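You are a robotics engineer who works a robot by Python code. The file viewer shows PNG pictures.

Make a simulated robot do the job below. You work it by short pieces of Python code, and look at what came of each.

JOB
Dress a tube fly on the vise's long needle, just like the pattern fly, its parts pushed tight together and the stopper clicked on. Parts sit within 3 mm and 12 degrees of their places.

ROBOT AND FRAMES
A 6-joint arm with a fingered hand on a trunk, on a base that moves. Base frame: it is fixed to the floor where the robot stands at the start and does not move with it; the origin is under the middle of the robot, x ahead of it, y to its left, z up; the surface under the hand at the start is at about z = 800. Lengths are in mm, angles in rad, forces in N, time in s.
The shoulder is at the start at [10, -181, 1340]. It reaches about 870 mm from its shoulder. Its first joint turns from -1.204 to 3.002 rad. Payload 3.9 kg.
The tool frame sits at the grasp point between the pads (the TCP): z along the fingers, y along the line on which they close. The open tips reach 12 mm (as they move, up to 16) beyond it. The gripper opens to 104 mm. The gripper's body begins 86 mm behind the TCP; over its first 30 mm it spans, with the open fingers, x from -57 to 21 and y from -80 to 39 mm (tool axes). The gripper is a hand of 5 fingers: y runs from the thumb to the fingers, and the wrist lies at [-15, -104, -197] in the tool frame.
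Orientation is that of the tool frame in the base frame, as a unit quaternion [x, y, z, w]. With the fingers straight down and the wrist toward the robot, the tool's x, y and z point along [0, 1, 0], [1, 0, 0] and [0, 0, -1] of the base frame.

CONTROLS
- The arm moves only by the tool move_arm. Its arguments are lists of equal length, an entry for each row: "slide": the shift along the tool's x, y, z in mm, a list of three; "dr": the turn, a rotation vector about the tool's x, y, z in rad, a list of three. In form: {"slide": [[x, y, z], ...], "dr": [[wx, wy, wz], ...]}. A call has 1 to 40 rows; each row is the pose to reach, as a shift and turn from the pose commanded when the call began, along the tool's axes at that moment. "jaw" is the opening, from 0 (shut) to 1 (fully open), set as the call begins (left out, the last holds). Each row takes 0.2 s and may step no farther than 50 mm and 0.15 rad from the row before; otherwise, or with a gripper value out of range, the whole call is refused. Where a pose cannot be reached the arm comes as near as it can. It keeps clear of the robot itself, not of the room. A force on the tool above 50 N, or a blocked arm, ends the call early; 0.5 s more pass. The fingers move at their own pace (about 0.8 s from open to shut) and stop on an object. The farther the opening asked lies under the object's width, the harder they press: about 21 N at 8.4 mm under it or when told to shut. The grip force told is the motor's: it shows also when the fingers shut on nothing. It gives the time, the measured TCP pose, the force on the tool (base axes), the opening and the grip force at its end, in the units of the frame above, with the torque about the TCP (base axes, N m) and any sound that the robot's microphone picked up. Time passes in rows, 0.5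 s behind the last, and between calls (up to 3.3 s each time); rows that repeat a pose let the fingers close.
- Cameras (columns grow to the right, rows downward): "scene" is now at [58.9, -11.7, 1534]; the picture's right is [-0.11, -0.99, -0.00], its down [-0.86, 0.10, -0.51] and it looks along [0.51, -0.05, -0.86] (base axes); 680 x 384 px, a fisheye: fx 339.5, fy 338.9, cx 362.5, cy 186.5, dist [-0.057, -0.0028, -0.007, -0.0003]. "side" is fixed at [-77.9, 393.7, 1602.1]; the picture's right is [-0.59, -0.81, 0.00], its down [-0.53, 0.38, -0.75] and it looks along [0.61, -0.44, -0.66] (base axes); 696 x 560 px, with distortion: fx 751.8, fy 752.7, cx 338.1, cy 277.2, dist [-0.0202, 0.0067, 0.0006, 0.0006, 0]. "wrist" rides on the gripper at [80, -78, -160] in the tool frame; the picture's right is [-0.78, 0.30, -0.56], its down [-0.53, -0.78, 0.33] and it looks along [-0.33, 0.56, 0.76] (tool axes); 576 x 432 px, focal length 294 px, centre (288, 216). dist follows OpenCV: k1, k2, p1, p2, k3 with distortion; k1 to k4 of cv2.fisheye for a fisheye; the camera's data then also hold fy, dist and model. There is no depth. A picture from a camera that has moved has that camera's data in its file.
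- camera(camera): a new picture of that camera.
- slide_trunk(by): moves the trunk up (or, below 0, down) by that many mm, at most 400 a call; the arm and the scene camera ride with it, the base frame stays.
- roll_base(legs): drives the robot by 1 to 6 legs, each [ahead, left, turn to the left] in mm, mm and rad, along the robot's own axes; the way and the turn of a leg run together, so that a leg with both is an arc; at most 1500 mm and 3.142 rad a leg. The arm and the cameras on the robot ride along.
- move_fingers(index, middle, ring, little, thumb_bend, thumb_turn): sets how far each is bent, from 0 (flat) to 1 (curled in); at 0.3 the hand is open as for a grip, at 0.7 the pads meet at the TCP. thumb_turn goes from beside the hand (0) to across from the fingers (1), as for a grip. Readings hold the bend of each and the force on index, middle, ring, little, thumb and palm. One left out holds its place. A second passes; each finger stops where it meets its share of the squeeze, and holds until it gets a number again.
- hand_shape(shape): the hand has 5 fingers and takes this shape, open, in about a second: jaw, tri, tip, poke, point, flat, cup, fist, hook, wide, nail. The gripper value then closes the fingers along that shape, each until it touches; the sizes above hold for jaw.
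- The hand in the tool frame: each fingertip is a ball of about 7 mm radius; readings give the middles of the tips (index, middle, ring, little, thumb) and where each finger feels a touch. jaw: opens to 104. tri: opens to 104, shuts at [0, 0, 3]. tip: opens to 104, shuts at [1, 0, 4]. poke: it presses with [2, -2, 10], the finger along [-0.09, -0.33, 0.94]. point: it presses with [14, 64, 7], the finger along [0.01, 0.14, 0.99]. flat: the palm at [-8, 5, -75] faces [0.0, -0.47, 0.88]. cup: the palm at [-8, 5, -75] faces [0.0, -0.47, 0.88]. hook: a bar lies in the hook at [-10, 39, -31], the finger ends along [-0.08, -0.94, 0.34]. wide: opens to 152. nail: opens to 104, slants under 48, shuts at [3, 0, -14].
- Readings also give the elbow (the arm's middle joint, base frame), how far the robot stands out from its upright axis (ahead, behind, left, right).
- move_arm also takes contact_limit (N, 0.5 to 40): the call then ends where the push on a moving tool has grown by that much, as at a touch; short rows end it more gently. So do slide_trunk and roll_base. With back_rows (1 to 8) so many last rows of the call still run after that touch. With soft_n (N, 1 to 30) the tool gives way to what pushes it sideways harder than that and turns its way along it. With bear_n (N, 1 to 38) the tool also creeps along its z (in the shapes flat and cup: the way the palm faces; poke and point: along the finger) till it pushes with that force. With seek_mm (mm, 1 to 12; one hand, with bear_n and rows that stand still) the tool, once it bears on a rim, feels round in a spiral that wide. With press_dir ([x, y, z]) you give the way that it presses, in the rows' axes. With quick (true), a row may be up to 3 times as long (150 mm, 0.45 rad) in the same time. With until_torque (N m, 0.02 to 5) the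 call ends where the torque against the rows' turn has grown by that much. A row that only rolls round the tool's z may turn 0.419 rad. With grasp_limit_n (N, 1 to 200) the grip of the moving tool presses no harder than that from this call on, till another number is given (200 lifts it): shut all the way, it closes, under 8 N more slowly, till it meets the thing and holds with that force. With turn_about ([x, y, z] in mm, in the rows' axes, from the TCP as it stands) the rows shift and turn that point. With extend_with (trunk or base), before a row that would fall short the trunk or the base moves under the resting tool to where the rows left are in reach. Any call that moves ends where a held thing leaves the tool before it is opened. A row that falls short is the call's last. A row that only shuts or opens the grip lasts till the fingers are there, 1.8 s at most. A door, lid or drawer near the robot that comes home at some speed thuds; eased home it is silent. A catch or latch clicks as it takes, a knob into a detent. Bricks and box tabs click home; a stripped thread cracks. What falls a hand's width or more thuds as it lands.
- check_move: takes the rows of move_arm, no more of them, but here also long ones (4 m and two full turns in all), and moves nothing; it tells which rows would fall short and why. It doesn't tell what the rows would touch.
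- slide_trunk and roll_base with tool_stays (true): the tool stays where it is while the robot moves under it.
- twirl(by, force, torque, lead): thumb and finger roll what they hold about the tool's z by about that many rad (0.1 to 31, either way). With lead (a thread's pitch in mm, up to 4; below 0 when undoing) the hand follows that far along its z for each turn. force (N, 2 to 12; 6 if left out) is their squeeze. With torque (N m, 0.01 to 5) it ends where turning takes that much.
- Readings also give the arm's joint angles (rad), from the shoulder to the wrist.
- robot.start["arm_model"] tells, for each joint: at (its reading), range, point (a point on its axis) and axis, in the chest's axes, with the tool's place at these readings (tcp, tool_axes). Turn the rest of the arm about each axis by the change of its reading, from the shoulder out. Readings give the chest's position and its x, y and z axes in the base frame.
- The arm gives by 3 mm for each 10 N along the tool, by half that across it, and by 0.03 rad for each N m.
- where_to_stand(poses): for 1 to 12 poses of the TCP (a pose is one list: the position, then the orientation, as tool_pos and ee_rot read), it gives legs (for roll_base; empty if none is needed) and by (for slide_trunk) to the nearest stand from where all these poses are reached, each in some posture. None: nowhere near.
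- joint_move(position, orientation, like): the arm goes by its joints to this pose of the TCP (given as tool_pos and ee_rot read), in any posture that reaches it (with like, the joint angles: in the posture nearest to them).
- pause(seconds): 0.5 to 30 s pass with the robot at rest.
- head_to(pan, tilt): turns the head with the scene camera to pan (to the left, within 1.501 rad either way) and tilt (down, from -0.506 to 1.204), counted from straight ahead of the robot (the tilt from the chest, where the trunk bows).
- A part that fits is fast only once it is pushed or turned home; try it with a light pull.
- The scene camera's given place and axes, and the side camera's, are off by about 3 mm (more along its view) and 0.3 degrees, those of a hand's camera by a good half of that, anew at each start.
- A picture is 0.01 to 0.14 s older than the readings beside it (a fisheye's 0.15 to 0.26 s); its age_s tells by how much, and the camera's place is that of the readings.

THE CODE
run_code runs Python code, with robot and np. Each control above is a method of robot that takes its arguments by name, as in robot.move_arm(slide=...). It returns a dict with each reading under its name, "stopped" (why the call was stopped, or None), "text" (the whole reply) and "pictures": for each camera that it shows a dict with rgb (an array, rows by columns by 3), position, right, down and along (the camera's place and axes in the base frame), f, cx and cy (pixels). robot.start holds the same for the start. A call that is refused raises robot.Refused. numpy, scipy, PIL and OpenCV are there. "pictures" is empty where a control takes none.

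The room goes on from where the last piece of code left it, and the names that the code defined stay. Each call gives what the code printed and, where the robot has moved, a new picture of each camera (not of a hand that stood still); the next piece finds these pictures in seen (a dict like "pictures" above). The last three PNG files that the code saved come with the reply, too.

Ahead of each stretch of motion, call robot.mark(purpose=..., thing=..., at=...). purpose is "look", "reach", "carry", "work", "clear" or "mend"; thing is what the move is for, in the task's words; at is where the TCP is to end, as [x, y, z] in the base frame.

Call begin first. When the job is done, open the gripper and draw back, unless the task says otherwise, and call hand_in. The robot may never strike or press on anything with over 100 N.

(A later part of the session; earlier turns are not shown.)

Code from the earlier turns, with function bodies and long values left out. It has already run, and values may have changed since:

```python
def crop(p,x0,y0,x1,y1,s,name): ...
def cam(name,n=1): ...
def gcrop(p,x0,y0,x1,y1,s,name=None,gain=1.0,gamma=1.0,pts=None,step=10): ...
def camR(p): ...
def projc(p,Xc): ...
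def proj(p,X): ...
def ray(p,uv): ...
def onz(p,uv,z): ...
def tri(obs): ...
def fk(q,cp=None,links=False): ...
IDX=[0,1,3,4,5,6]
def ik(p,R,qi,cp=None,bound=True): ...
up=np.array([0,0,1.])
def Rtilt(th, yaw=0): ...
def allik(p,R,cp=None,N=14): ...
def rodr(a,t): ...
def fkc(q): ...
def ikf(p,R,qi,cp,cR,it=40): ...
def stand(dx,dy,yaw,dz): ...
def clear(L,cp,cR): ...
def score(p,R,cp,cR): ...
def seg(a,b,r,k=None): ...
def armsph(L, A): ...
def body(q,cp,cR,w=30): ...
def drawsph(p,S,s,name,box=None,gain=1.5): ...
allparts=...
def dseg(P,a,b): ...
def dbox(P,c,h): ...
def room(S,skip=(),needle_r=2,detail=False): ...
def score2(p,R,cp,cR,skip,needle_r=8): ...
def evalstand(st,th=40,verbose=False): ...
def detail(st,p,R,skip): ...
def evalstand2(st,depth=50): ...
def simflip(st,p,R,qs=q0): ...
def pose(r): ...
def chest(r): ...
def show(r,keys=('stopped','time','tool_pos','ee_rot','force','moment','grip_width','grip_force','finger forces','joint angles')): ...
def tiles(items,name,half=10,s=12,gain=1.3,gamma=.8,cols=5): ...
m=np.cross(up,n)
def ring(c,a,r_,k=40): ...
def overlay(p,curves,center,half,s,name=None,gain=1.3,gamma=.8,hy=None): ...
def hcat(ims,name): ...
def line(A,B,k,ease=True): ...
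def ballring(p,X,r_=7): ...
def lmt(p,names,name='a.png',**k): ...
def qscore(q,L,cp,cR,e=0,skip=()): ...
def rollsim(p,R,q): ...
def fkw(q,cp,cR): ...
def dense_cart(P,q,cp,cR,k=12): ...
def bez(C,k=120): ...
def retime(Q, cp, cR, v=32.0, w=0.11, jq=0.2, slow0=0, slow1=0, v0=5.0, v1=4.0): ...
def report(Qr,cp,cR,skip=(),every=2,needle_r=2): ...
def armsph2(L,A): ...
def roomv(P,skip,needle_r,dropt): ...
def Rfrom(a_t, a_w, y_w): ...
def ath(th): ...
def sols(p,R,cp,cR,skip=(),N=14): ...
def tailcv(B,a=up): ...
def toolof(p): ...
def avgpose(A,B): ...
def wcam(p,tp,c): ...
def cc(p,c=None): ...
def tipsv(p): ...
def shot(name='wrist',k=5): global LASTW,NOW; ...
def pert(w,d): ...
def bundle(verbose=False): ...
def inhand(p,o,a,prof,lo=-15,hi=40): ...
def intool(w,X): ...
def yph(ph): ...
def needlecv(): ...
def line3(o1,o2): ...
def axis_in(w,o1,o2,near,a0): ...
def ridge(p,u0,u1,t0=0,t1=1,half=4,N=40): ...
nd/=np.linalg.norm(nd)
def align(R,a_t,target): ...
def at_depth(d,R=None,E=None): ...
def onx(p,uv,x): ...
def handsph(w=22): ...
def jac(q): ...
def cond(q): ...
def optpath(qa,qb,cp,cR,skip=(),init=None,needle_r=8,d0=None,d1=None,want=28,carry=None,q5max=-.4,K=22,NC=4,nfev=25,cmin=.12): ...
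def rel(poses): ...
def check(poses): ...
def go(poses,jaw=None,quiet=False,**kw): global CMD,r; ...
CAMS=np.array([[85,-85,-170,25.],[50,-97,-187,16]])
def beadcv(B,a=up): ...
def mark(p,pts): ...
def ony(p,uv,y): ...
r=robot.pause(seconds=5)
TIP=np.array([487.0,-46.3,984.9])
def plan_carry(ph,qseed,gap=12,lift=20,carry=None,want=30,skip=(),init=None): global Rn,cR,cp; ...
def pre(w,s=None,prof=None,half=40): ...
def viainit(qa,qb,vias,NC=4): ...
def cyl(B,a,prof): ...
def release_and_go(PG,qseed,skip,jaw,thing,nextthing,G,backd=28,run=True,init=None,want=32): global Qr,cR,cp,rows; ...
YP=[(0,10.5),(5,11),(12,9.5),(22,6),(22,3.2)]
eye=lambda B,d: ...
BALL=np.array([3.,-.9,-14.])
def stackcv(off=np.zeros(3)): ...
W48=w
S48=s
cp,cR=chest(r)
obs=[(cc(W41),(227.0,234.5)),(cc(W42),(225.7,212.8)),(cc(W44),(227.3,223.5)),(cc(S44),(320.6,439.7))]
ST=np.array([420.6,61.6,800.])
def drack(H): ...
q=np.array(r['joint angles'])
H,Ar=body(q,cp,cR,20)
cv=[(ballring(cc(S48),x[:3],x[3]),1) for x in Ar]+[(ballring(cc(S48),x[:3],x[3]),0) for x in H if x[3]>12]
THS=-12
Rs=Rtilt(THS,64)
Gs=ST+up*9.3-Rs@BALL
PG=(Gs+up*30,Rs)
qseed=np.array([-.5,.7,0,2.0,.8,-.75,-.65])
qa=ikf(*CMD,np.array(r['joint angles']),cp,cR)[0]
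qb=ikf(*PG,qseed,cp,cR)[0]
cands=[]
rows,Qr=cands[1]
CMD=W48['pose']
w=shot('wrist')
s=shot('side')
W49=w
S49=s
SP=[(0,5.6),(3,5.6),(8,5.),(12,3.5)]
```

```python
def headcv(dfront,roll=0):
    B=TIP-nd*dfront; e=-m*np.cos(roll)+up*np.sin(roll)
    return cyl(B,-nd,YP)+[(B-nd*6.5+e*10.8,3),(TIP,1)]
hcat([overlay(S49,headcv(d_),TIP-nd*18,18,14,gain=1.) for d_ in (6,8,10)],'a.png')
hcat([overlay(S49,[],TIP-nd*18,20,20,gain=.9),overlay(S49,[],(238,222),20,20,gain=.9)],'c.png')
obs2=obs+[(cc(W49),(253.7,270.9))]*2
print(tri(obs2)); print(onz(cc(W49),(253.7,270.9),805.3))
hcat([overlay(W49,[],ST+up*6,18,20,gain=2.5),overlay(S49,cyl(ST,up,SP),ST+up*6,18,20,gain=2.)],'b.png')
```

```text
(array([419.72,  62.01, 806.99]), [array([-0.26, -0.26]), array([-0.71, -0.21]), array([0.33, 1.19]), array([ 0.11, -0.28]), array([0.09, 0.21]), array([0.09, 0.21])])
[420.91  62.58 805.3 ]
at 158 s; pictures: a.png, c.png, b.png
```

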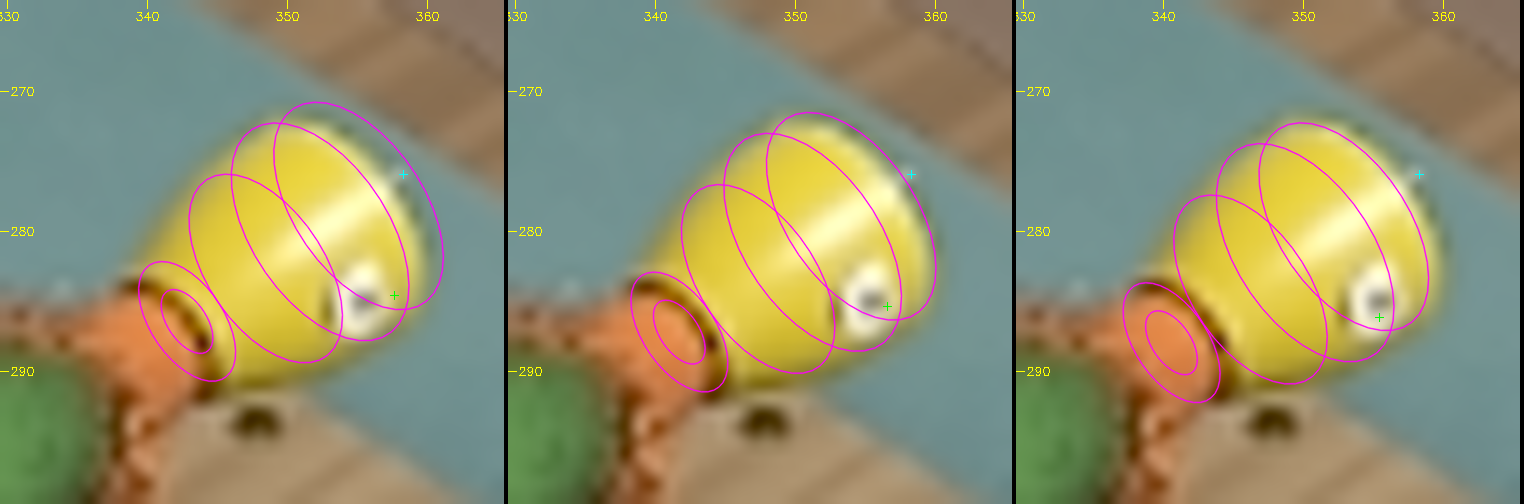

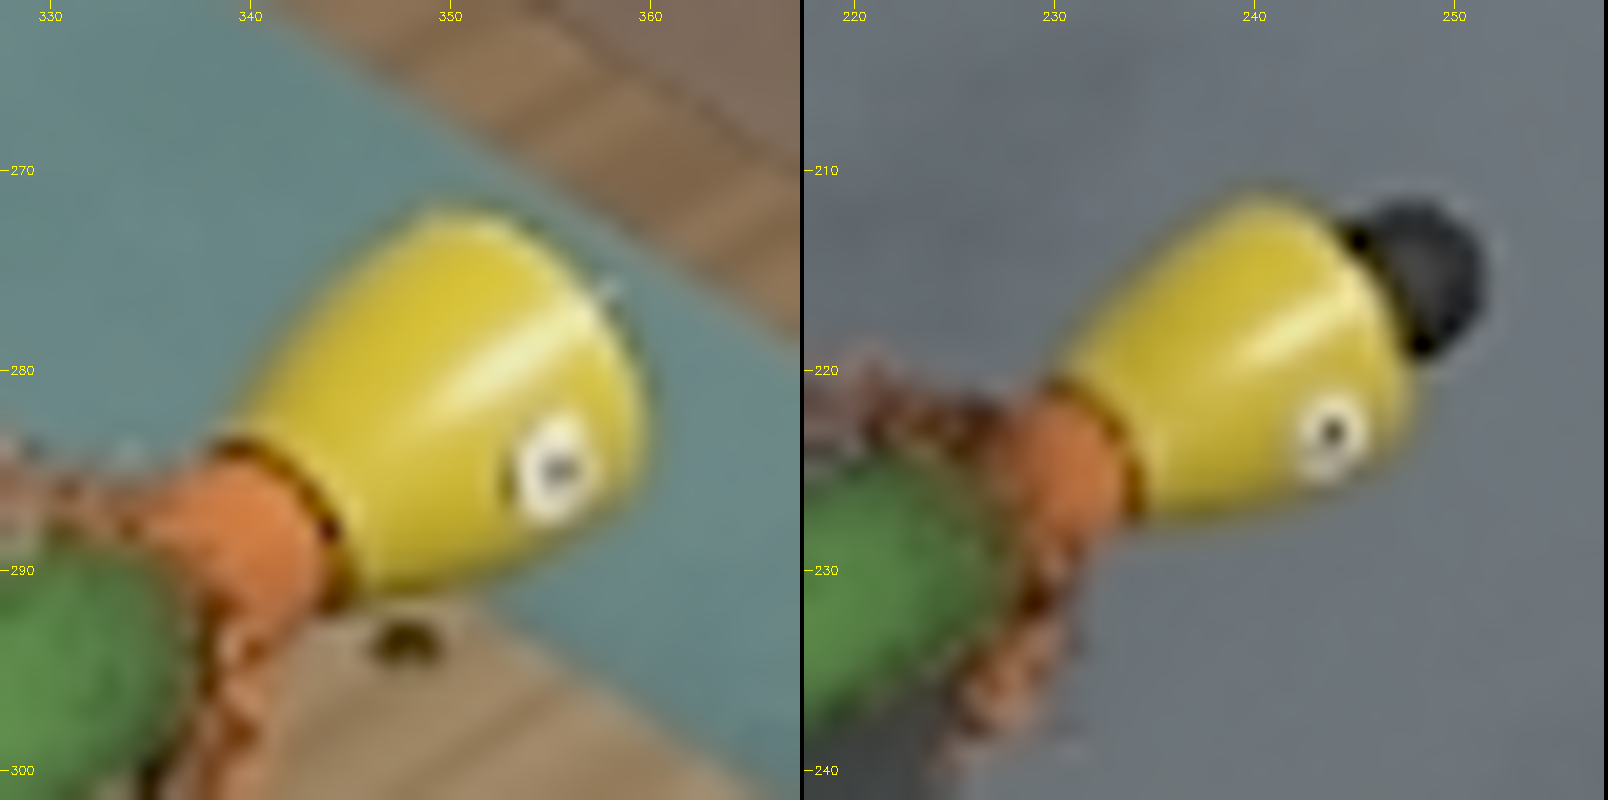

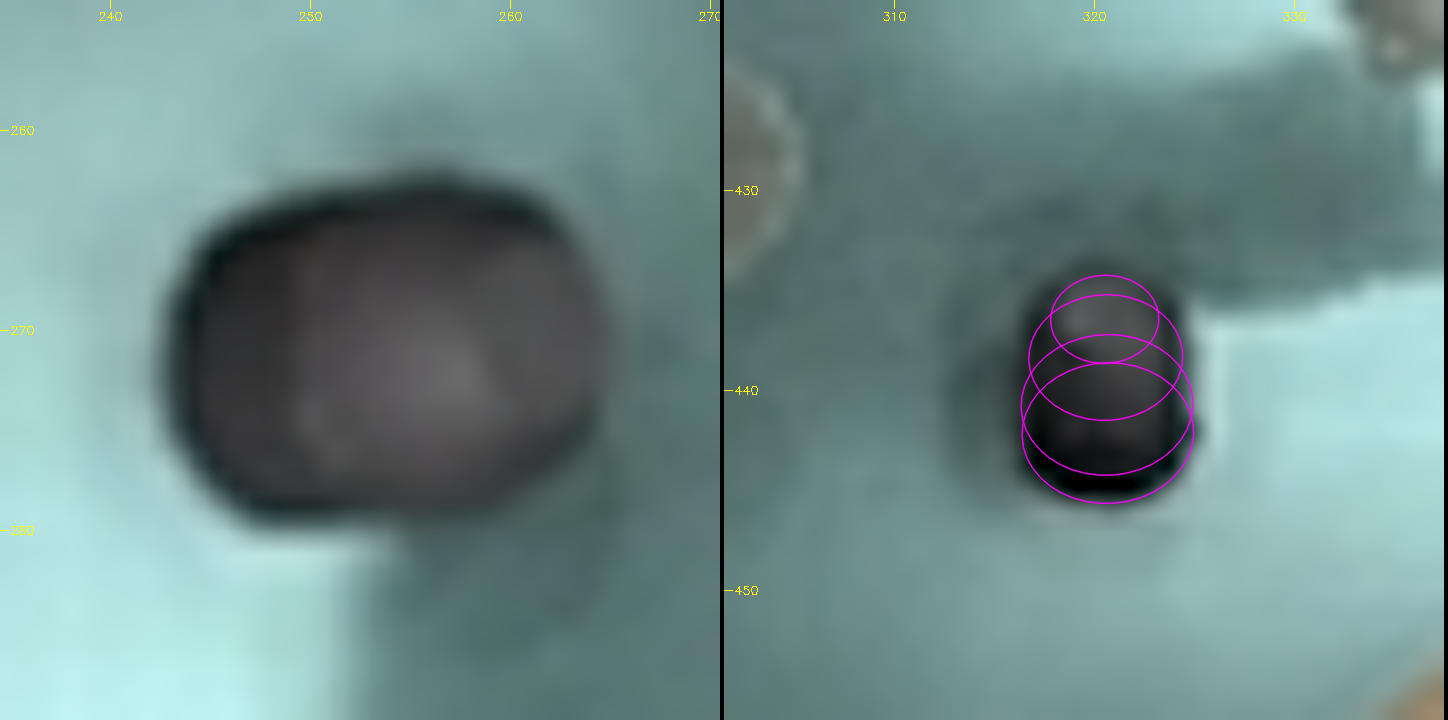

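```python
ST=np.array([420.4,62.3,800.4]); BS=np.array([3.3,-1.6,-14.2])
Gs=ST+up*9.3-Rs@BS
CMD=W49['pose']
robot.mark(purpose='reach',thing='stopper',at=[float(x) for x in Gs])
go(line(CMD,(Gs,Rs),8),jaw=.21,contact_limit=2.5)
w=shot('wrist'); s=shot('side'); W50=w; S50=s
print(w['pose'][0], r['fingertips'])
tv=tipsv(w); print(tv,(tv[0]+tv[1])/2-ST, intool(w,ST+up*9.3))
SP=[(0,5.5),(4.5,5.9),(8,5.3),(12,3.7)]
cv=cyl(ST,up,SP)+[(ballring(w,t),1) for t in tv]
hcat([overlay(w,cv,ST+up*6,45,8,gain=2.),overlay(s,cyl(ST,up,SP),ST+up*6,35,10,gain=1.6)],'a.png')
```

```text
{'stopped': None, 'time': 159.8, 'tool_pos': [427.0, 60.4, 796.7], 'ee_rot': [0.145, 0.984, -0.016, 0.103], 'force': [0.2, -0.1, 0.0], 'moment': [-0.02, -0.02, -0.01], 'grip_width': 22.8, 'grip_force': 0.1, 'finger forces': [0.1, 0.0, 0.0, 0.1, 0.0, 0.0], 'joint angles': [-0.463, 0.613, 0.0, 1.929, 0.798, -0.773, -0.749]}
tips [2.6, 17.8, -14.5] [3.1, -18.8, -15.7]
  > joints allow a turn about the tool's z of: [1.745, -1.571]
err [ 0.22 -1.65  0.2 ] [-1.37  1.05 -0.66]
[427.06  61.12 796.93] [[2.6, 17.8, -14.5], [-8.2, -4.9, -47.5], [-24.8, -7.1, -54.6], [-36.1, -8.0, -62.6], [3.1, -18.8, -15.7]]
[array([426.87,  79.79, 810.54]), array([415.61,  44.96, 811.68])] [ 0.84  0.08 10.71] [  3.91  -0.81 -13.88]
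at 160 s; pictures: scene, wrist, side, a.png
```

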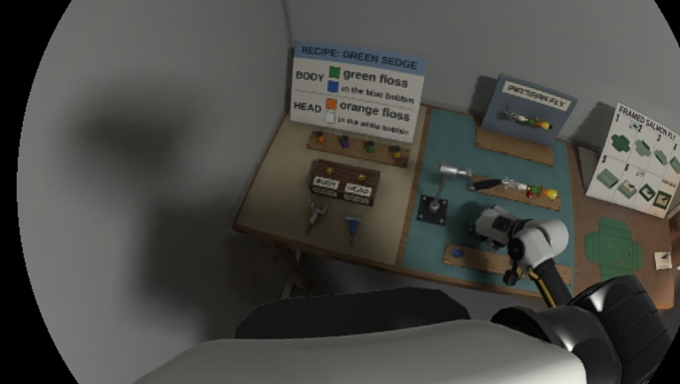

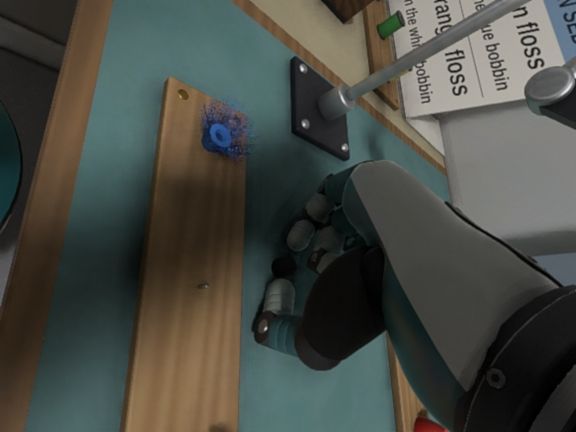

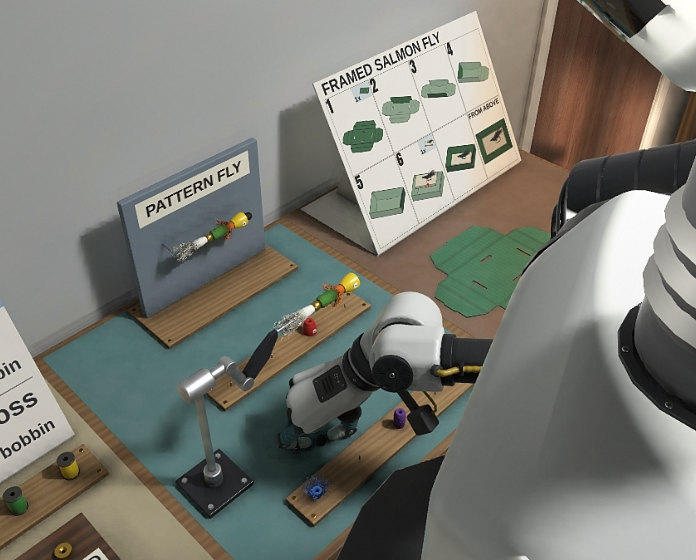

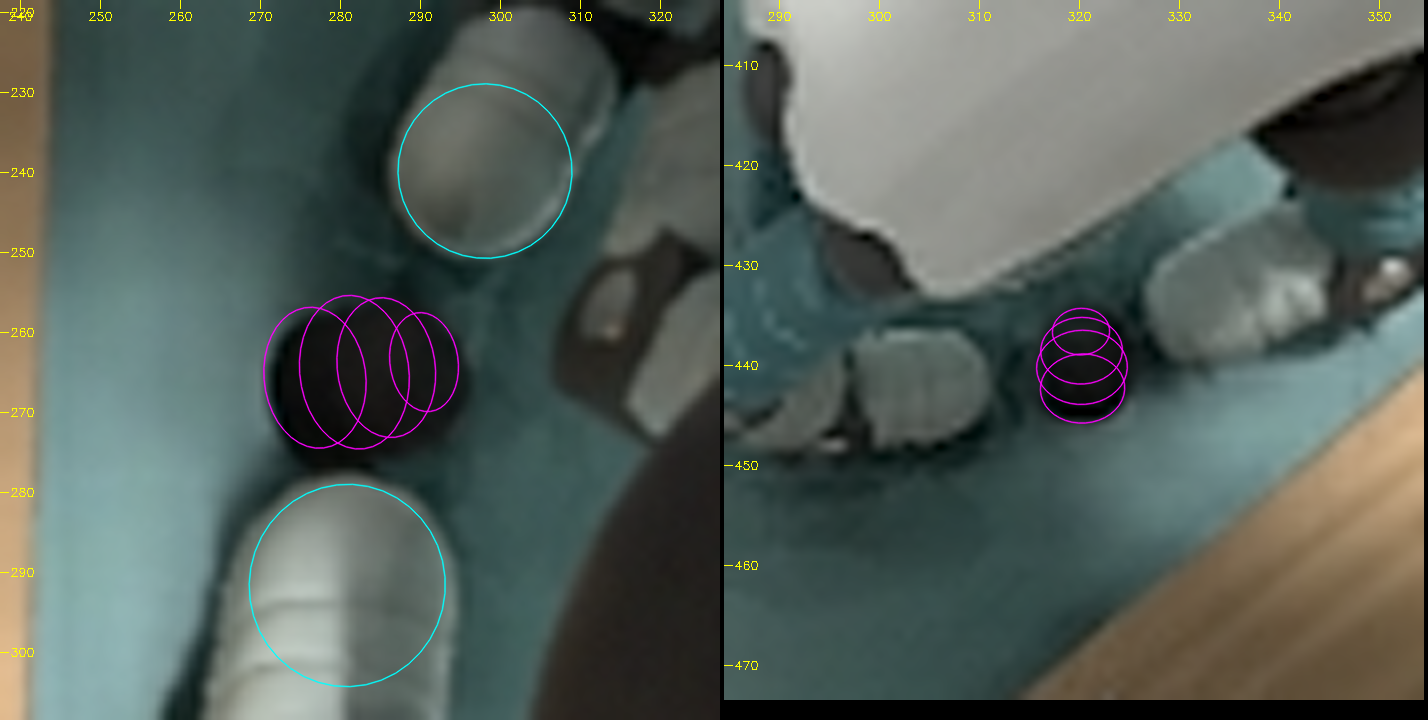

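```python
CMD=W50['pose']
X=onz(cc(W50),(283.6,265.9),806.4); print(X,intool(W50,X))
G=(CMD[0]-up*1.3+Rs@np.array([.4,-.1,0]),Rs)
robot.mark(purpose='reach',thing='stopper',at=[float(x) for x in G[0]])
go([G]*8,jaw=0,grasp_limit_n=5)
w=shot('wrist'); s=shot('side'); W51=w; S51=s
print(w['pose'][0], r['fingertips'])
tv=tipsv(w); print(tv,(tv[0]+tv[1])/2-ST, intool(w,ST+up*9.3))
cv=cyl(ST,up,SP)+[(ballring(w,t),1) for t in tv]
hcat([overlay(w,cv,ST+up*6,30,12,gain=2.4),overlay(s,cyl(ST,up,SP),ST+up*6,25,14,gain=1.9)],'a.png')
hcat([overlay(w,[],ST+up*6,30,12,gain=2.8),overlay(s,[],ST+up*6,25,14,gain=2.2)],'b.png')
```

```text
[420.54  61.55 806.4 ] [  4.26  -1.49 -10.58]
{'stopped': None, 'time': 161.5, 'tool_pos': [426.2, 60.7, 795.9], 'ee_rot': [0.143, 0.984, -0.017, 0.103], 'force': [0.5, -0.2, 0.3], 'moment': [-0.01, -0.02, -0.02], 'grip_width': 8.4, 'grip_force': 3.3, 'finger forces': [2.7, 0.0, 0.0, 0.0, 2.9, 0.0], 'joint angles': [-0.463, 0.607, 0.0, 1.925, 0.796, -0.771, -0.754]}
tips [4.2, 10.3, -14.3] [2.5, -14.1, -14.9]
  > mean force: [0.21, -0.09, 0.43]
  > touch: [[2.6, 4.6, -14.1], -, -, -, [2.7, -7.6, -15.4]]
  > joints allow a turn about the tool's z of: [1.745, -1.571]
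err [-0.46 -0.44  0.35] [-3.76  1.4   3.07]
[427.26  60.91 795.48] [[4.2, 10.3, -14.3], [-8.5, -4.6, -52.9], [-25.3, -7.2, -61.0], [-36.2, -7.4, -66.2], [2.5, -14.1, -14.9]]
[array([423.43,  72.85, 808.56]), array([417.91,  49.04, 809.58])] [ 0.27 -1.36  8.67] [  3.85  -0.68 -15.36]
at 162 s; pictures: scene, wrist, side, a.png, b.png
```

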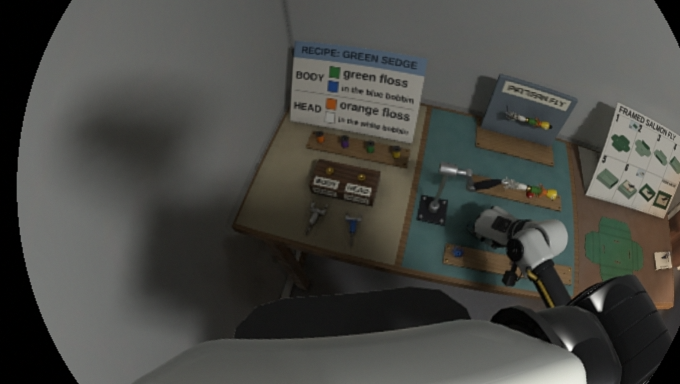

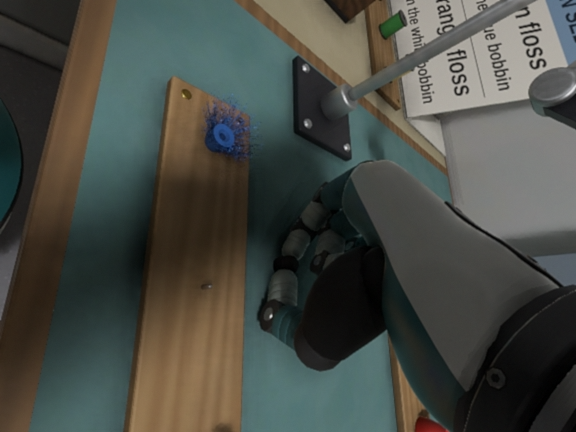

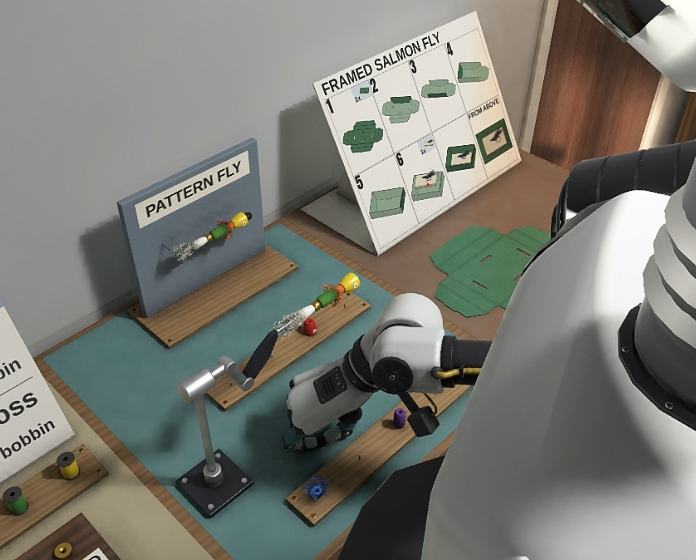

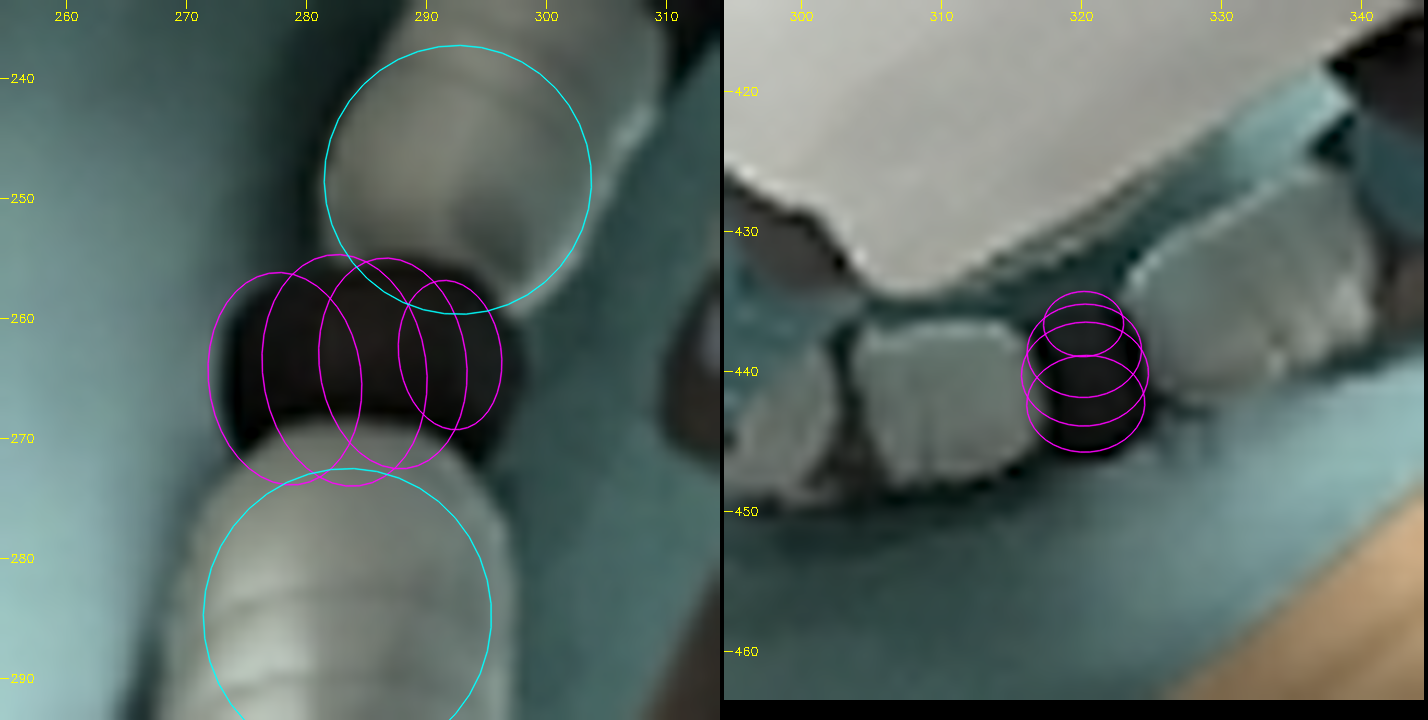

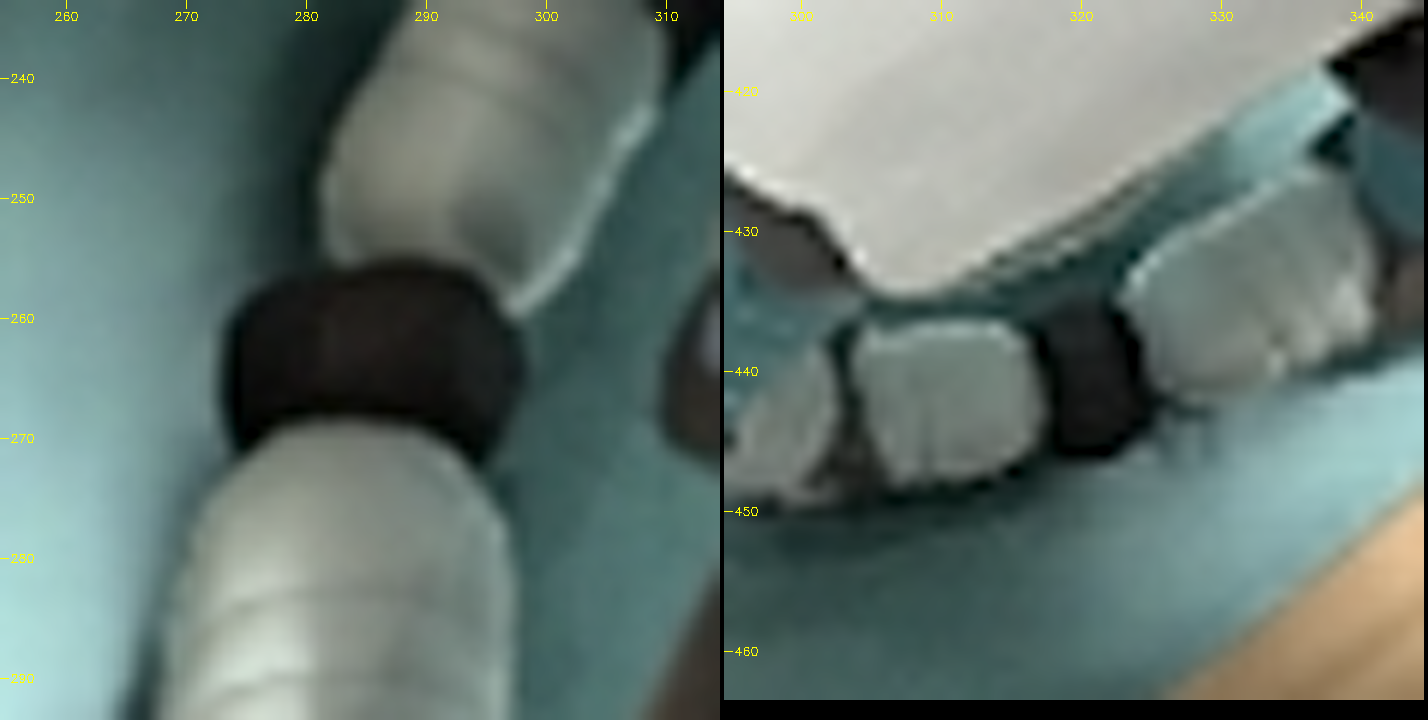

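```python
CMD=W51['pose']
T=(CMD[0]+up*12,CMD[1])
robot.mark(purpose='carry',thing='stopper',at=[float(x) for x in T[0]])
go(line(CMD,T,4))
w=shot('wrist'); s=shot('side'); W52=w; S52=s
print(w['pose'][0], r['fingertips'])
pt,Rt=w['pose']; a_s=W51['pose'][1].T@up; Es=intool(W51,ST+np.array([0,-.5,.3])); B=pt+Rt@Es; print(Es,a_s)
cv=cyl(B,Rt@a_s,SP)
hcat([overlay(w,cv,B+up*6,30,12,gain=2.4),overlay(s,cv,B+up*6,25,14,gain=1.9)],'a.png')
hcat([overlay(w,[],B+up*6,30,12,gain=2.8),overlay(s,[],B+up*6,25,14,gain=2.2)],'b.png')
```

```text
{'stopped': None, 'time': 162.6, 'tool_pos': [426.5, 62.5, 806.9], 'ee_rot': [0.143, 0.984, -0.017, 0.103], 'force': [-0.3, 0.2, -0.4], 'moment': [0.0, -0.04, -0.03], 'grip_width': 8.3, 'grip_force': 2.7, 'finger forces': [2.9, 0.0, 0.0, 0.0, 2.7, 0.1], 'joint angles': [-0.478, 0.641, 0.0, 1.963, 0.791, -0.775, -0.707]}
tips [4.2, 10.3, -14.3] [2.5, -14.1, -14.9]
  > touch: [[2.6, 4.3, -13.7], -, -, -, [3.4, -6.5, -14.9]]
  > joints allow a turn about the tool's z of: [1.745, -1.571]
err [-0.76  1.59 -0.58] [-0.74  0.9   1.79]
[427.04  62.51 807.38] [[4.2, 10.3, -14.3], [-8.5, -4.6, -52.9], [-25.3, -7.2, -61.0], [-36.2, -7.4, -66.2], [2.5, -14.1, -14.9]]
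[ 5.59 -1.13 -6.52] [-0.21 -0.   -0.98]
at 163 s; pictures: scene, wrist, side, a.png, b.png
```

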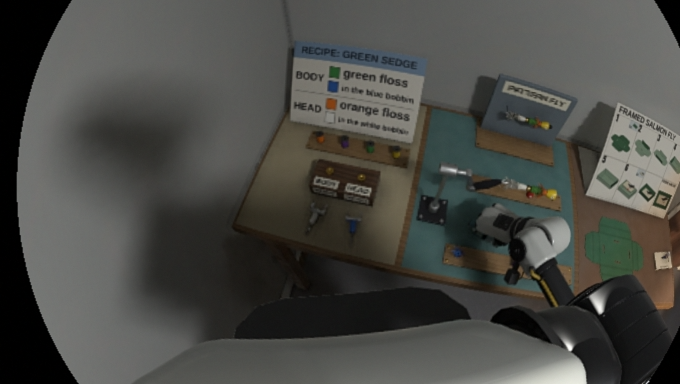

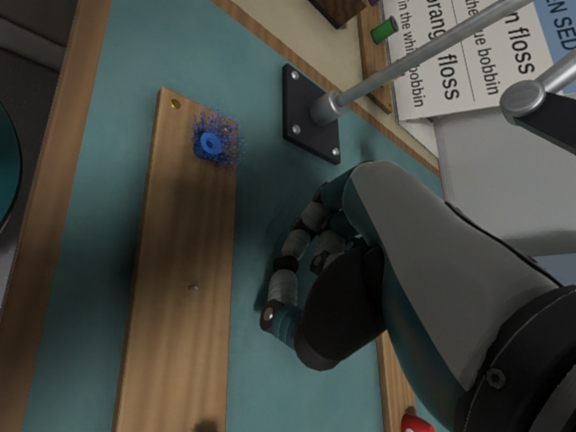

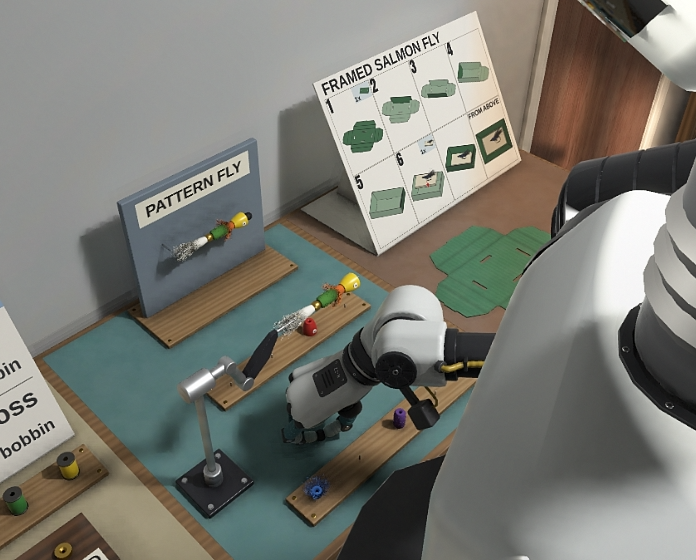

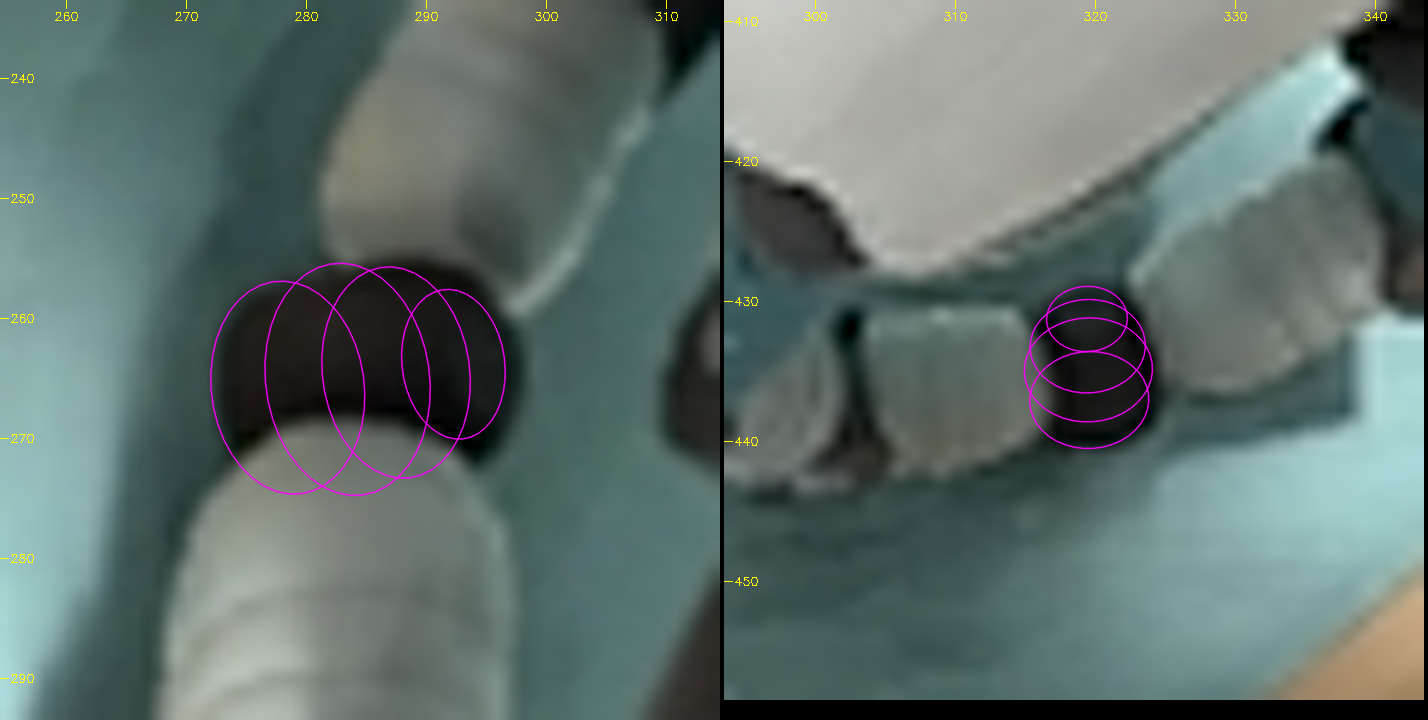

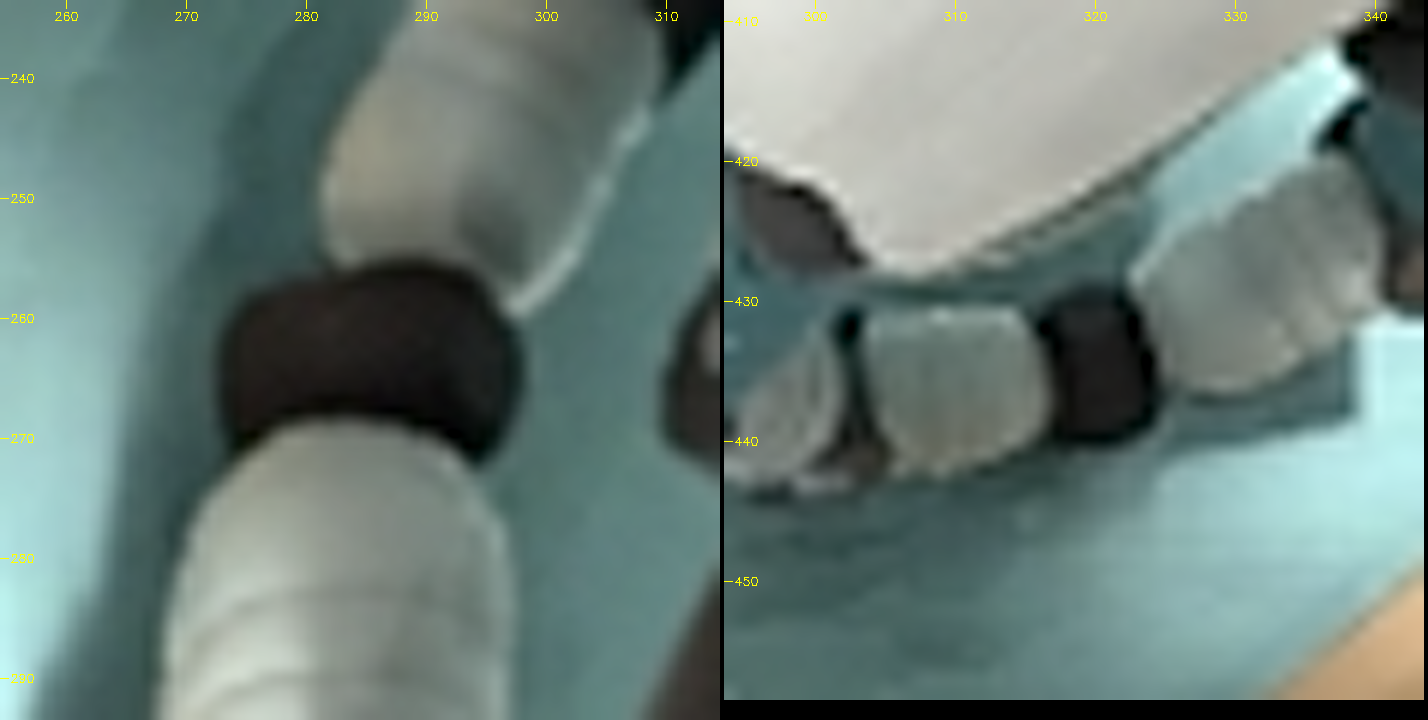

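```python
allparts.pop('stop',None)
E_t=np.array([5.2,-1.25,-6.8]); a_t=-a_s
CMD=W52['pose']; cp,cR=chest(r)
qa=ikf(*CMD,np.array(r['joint angles']),cp,cR)[0]
cands=[]
for ph in (-90,):
    Rn=align(Rfrom(ath(THS),nd,yph(ph)),a_s,nd)
    qb=ikf(*at_depth(-32),np.array([-.2,1.24,0,1.24,2.24,-1.51,1.25]),cp,cR)[0]; print(qb)
    Qe=dense_cart([at_depth(-32),at_depth(-10)],qb,cp,cR)
    for via in (None,[(425,20,835),(440,-60,860),(480,-120,920),(495,-110,975)],[(400,20,850),(400,-60,900),(440,-120,960),(490,-110,985)]):
        init=None
        if via:
            init=[]
            for i,v in enumerate(via):
                qq=qa+(qb-qa)*(i+1)/5; R=fkw(qq,cp,cR)[1]; init.append(ikf(np.array(v,float),R,qq,cp,cR)[0])
        Q=[qa]+optpath(qa,qb,cp,cR,skip=(),want=28,d0=up,d1=-nd,carry=CAMS,nfev=35,init=init,K=26,needle_r=11)[1:]+Qe
        rows,Qr=retime(Q,cp,cR,slow0=6,v0=4,slow1=6); report(Qr,cp,cR,(),every=3,needle_r=11); print(len(rows)); check(rows[:40]); cands.append((rows,Qr))
```

```text
[-0.07  1.19  0.    1.08  2.13 -1.68  1.18]
len 281 straight 230 clear [ 4 10 17 22 28 28 28 27 27 28 29 28 28 30 36 43 42 43 40 34 29 28 29 32 32 28] torso 379 cond 0.15
0 [427.  63. 808.] [-0.47  0.65  1.95  0.81 -0.78 -0.7 ] torso 380 arm needle 37.9 hand table 12.5
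3 [427.  62. 813.] [-0.47  0.68  1.95  0.85 -0.79 -0.6 ] torso 389 arm needle 31.3 hand table 17.3
6 [416.  53. 827.] [-0.53  0.85  1.96  1.05 -0.7  -0.35] torso 424 arm needle 27.2 hand needle 25.6
9 [401.  35. 838.] [-0.61  1.03  1.94  1.33 -0.59 -0.14] torso 460 arm needle 28.4 hand needle 26.6
12 [398.   9. 845.] [-0.65  1.17  1.87  1.58 -0.59  0.02] torso 484 arm needle 27.5 hand needle 22.8
15 [406. -20. 855.] [-0.61  1.24  1.75  1.79 -0.72  0.15] torso 491 arm needle 33.8 hand needle 24.8
18 [421. -44. 878.] [-0.51  1.26  1.58  1.94 -0.95  0.3 ] torso 493 arm needle 54.6 hand needle 35.7
21 [437. -60. 915.] [-0.37  1.25  1.41  2.04 -1.23  0.48] torso 493 arm needle 85.4 hand needle 40.3
24 [460. -72. 954.] [-0.24  1.25  1.26  2.11 -1.44  0.72] torso 493 arm needle 118.2 hand needle 25.3
27 [481. -78. 980.] [-0.14  1.23  1.15  2.14 -1.58  1.  ] torso 492 arm needle 141.0 hand needle 26.4
30 [484. -70. 984.] [-0.08  1.19  1.1   2.14 -1.66  1.19] torso 488 arm needle 136.4 hand needle 20.5
33 [481. -52. 984.] [-0.13  1.21  1.18  2.18 -1.6   1.23] torso 489 arm needle 119.7 hand needle 5.2
34
max steps 15.7 0.107
every row is in reach
len 280 straight 230 clear [ 4 12 18 25 29 28 27 26 28 30 28 28 30 34 39 44 42 42 39 35 29 27 28 32 32 28] torso 379 cond 0.15
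0 [427.  63. 808.] [-0.48  0.65  1.95  0.82 -0.77 -0.71] torso 381 arm needle 38.4 hand table 12.5
3 [426.  64. 814.] [-0.49  0.71  1.95  0.91 -0.73 -0.64] torso 394 arm needle 34.7 hand table 16.9
6 [417.  57. 830.] [-0.55  0.88  1.95  1.18 -0.61 -0.44] torso 432 arm needle 30.0 hand needle 27.9
9 [407.  36. 841.] [-0.62  1.07  1.92  1.45 -0.53 -0.25] torso 466 arm needle 27.3 hand needle 24.8
12 [404.   9. 847.] [-0.65  1.19  1.85  1.68 -0.55 -0.09] torso 486 arm needle 27.6 hand needle 21.1
15 [408. -18. 856.] [-0.62  1.25  1.73  1.86 -0.69  0.08] torso 492 arm needle 36.0 hand needle 26.2
18 [416. -39. 876.] [-0.52  1.26  1.59  1.97 -0.92  0.26] torso 493 arm needle 53.3 hand needle 35.5
21 [429. -54. 908.] [-0.4   1.25  1.44  2.04 -1.19  0.47] torso 492 arm needle 77.1 hand needle 40.9
24 [451. -68. 948.] [-0.27  1.25  1.31  2.08 -1.42  0.75] torso 493 arm needle 108.8 hand needle 28.0
27 [477. -78. 979.] [-0.16  1.25  1.19  2.11 -1.58  1.03] torso 494 arm needle 139.1 hand needle 25.9
30 [484. -70. 984.] [-0.08  1.19  1.09  2.14 -1.67  1.19] torso 488 arm needle 137.0 hand needle 21.1
33 [481. -52. 984.] [-0.13  1.21  1.18  2.18 -1.6   1.23] torso 489 arm needle 119.7 hand needle 5.2
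34
max steps 16.6 0.11
every row is in reach
len 290 straight 230 clear [ 4 16 25 28 28 27 28 28 30 32 29 28 28 30 35 40 45 45 39 32 28 28 30 32 31 28] torso 379 cond 0.12
0 [427.  63. 809.] [-0.48  0.65  1.96  0.82 -0.77 -0.7 ] torso 381 arm needle 38.2 hand table 12.9
3 [426.  62. 817.] [-0.5   0.72  1.96  0.91 -0.72 -0.62] torso 397 arm needle 33.7 hand table 20.0
6 [415.  50. 836.] [-0.57  0.94  1.97  1.19 -0.61 -0.41] torso 441 arm needle 28.4 hand needle 24.9
9 [397.  25. 846.] [-0.66  1.14  1.94  1.48 -0.55 -0.24] torso 476 arm needle 27.4 hand needle 24.0
12 [389.  -5. 853.] [-0.69  1.28  1.86  1.74 -0.59 -0.11] torso 495 arm needle 30.5 hand needle 22.9
15 [395. -32. 867.] [-0.65  1.34  1.73  1.94 -0.74  0.03] torso 500 arm needle 41.6 hand needle 26.6
18 [413. -51. 892.] [-0.54  1.32  1.57  2.07 -0.97  0.2 ] torso 499 arm needle 63.8 hand needle 33.3
21 [437. -63. 925.] [-0.38  1.28  1.39  2.11 -1.24  0.42] torso 495 arm needle 92.6 hand needle 42.0
24 [463. -72. 958.] [-0.21  1.23  1.23  2.1  -1.47  0.7 ] torso 491 arm needle 121.0 hand needle 24.0
27 [482. -78. 980.] [-0.1   1.21  1.12  2.1  -1.62  1.  ] torso 490 arm needle 140.7 hand needle 26.2
30 [484. -70. 984.] [-0.08  1.19  1.1   2.14 -1.66  1.19] torso 488 arm needle 136.7 hand needle 20.8
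33 [481. -52. 984.] [-0.13  1.21  1.18  2.18 -1.6   1.23] torso 489 arm needle 119.7 hand needle 5.2
34
max steps 14.7 0.109
every row is in reach
at 163 s; pictures: scene, wrist, side
```

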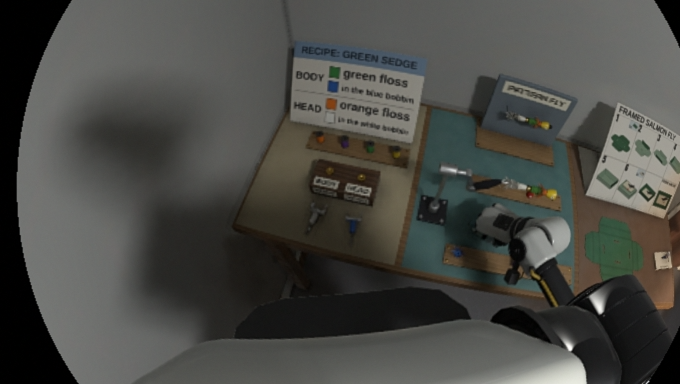

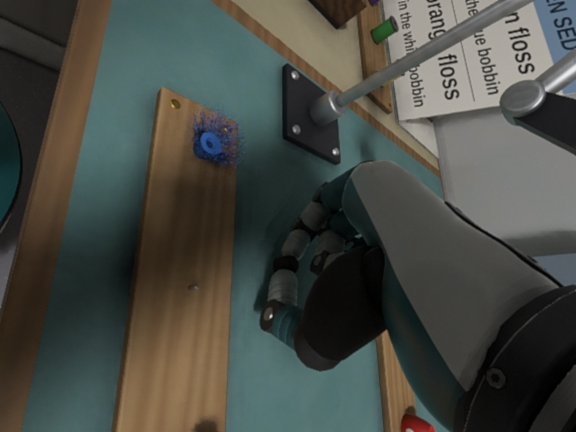

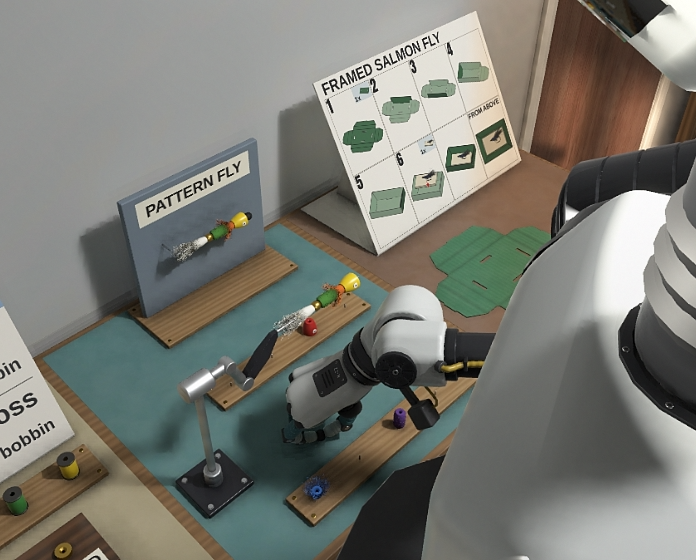

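```python
rows,Qr=cands[0]
print([fkw(q,cp,cR)[2][2].round() for q in Qr[::8]])
CMD=W52['pose']
robot.mark(purpose='carry',thing='stopper',at=[float(x) for x in rows[-1][0]])
go(rows)
w=shot('wrist'); s=shot('side'); W53=w; S53=s
def stv(w,s):
    pt,Rt=w['pose']; B=pt+Rt@E_t; A=-Rt@a_t
    cv=cyl(B,A,SP)+[(np.array([B,B-A*25]),1)]+[(np.array([TIP,TIP-nd*9]),3)]+[(ring(TIP-nd*9,nd,10.5),3)]
    hcat([overlay(w,cv,B-A*6,40,10,gain=1.4),overlay(s,cv,B-A*3,25,16,gain=1.2)],'a.png')
    hcat([overlay(w,[],B-A*6,40,10,gain=1.4),overlay(s,[],B-A*3,25,16,gain=1.2)],'b.png')
    d=intool(w,TIP)-E_t; print('tip from entry',d,'along',d@a_t,'lateral',d-a_t*(d@a_t),'world',Rt@(d-a_t*(d@a_t)))
SP=[(0,5.4),(4,5.5),(8,6),(12.3,3.9)]
stv(w,s)
```

```text
[array([ 107., -174., 1091.]), array([ 157., -231., 1168.]), array([ 217., -243., 1237.]), array([ 248., -224., 1230.]), array([ 255., -215., 1218.])]
{'stopped': None, 'time': 170.3, 'tool_pos': [480.3, -52.8, 982.1], 'ee_rot': [-0.69, -0.129, 0.131, 0.7], 'force': [0.6, -0.7, 0.0], 'moment': [0.0, 0.02, 0.01], 'grip_width': 8.3, 'grip_force': 2.7, 'finger forces': [2.6, 0.1, 0.0, 0.0, 2.7, 0.0], 'joint angles': [-0.171, 1.23, 0.0, 1.208, 2.218, -1.564, 1.225]}
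tips [4.2, 10.3, -14.3] [2.5, -14.1, -14.9]
  > touch: [[3.2, 5.0, -13.9], -, -, -, [3.5, -6.2, -15.1]]
  > joints allow a turn about the tool's z of: [0.349, -0.873]
err [-1.01 -1.06 -1.54] [ 5.41  4.09 -6.78]
tip from entry [ 2.82 -1.49 10.97] along 11.31171566097051 lateral [ 0.46 -1.52 -0.09] world [0.47 0.06 1.52]
at 170 s; pictures: scene, wrist, side, a.png, b.png
```

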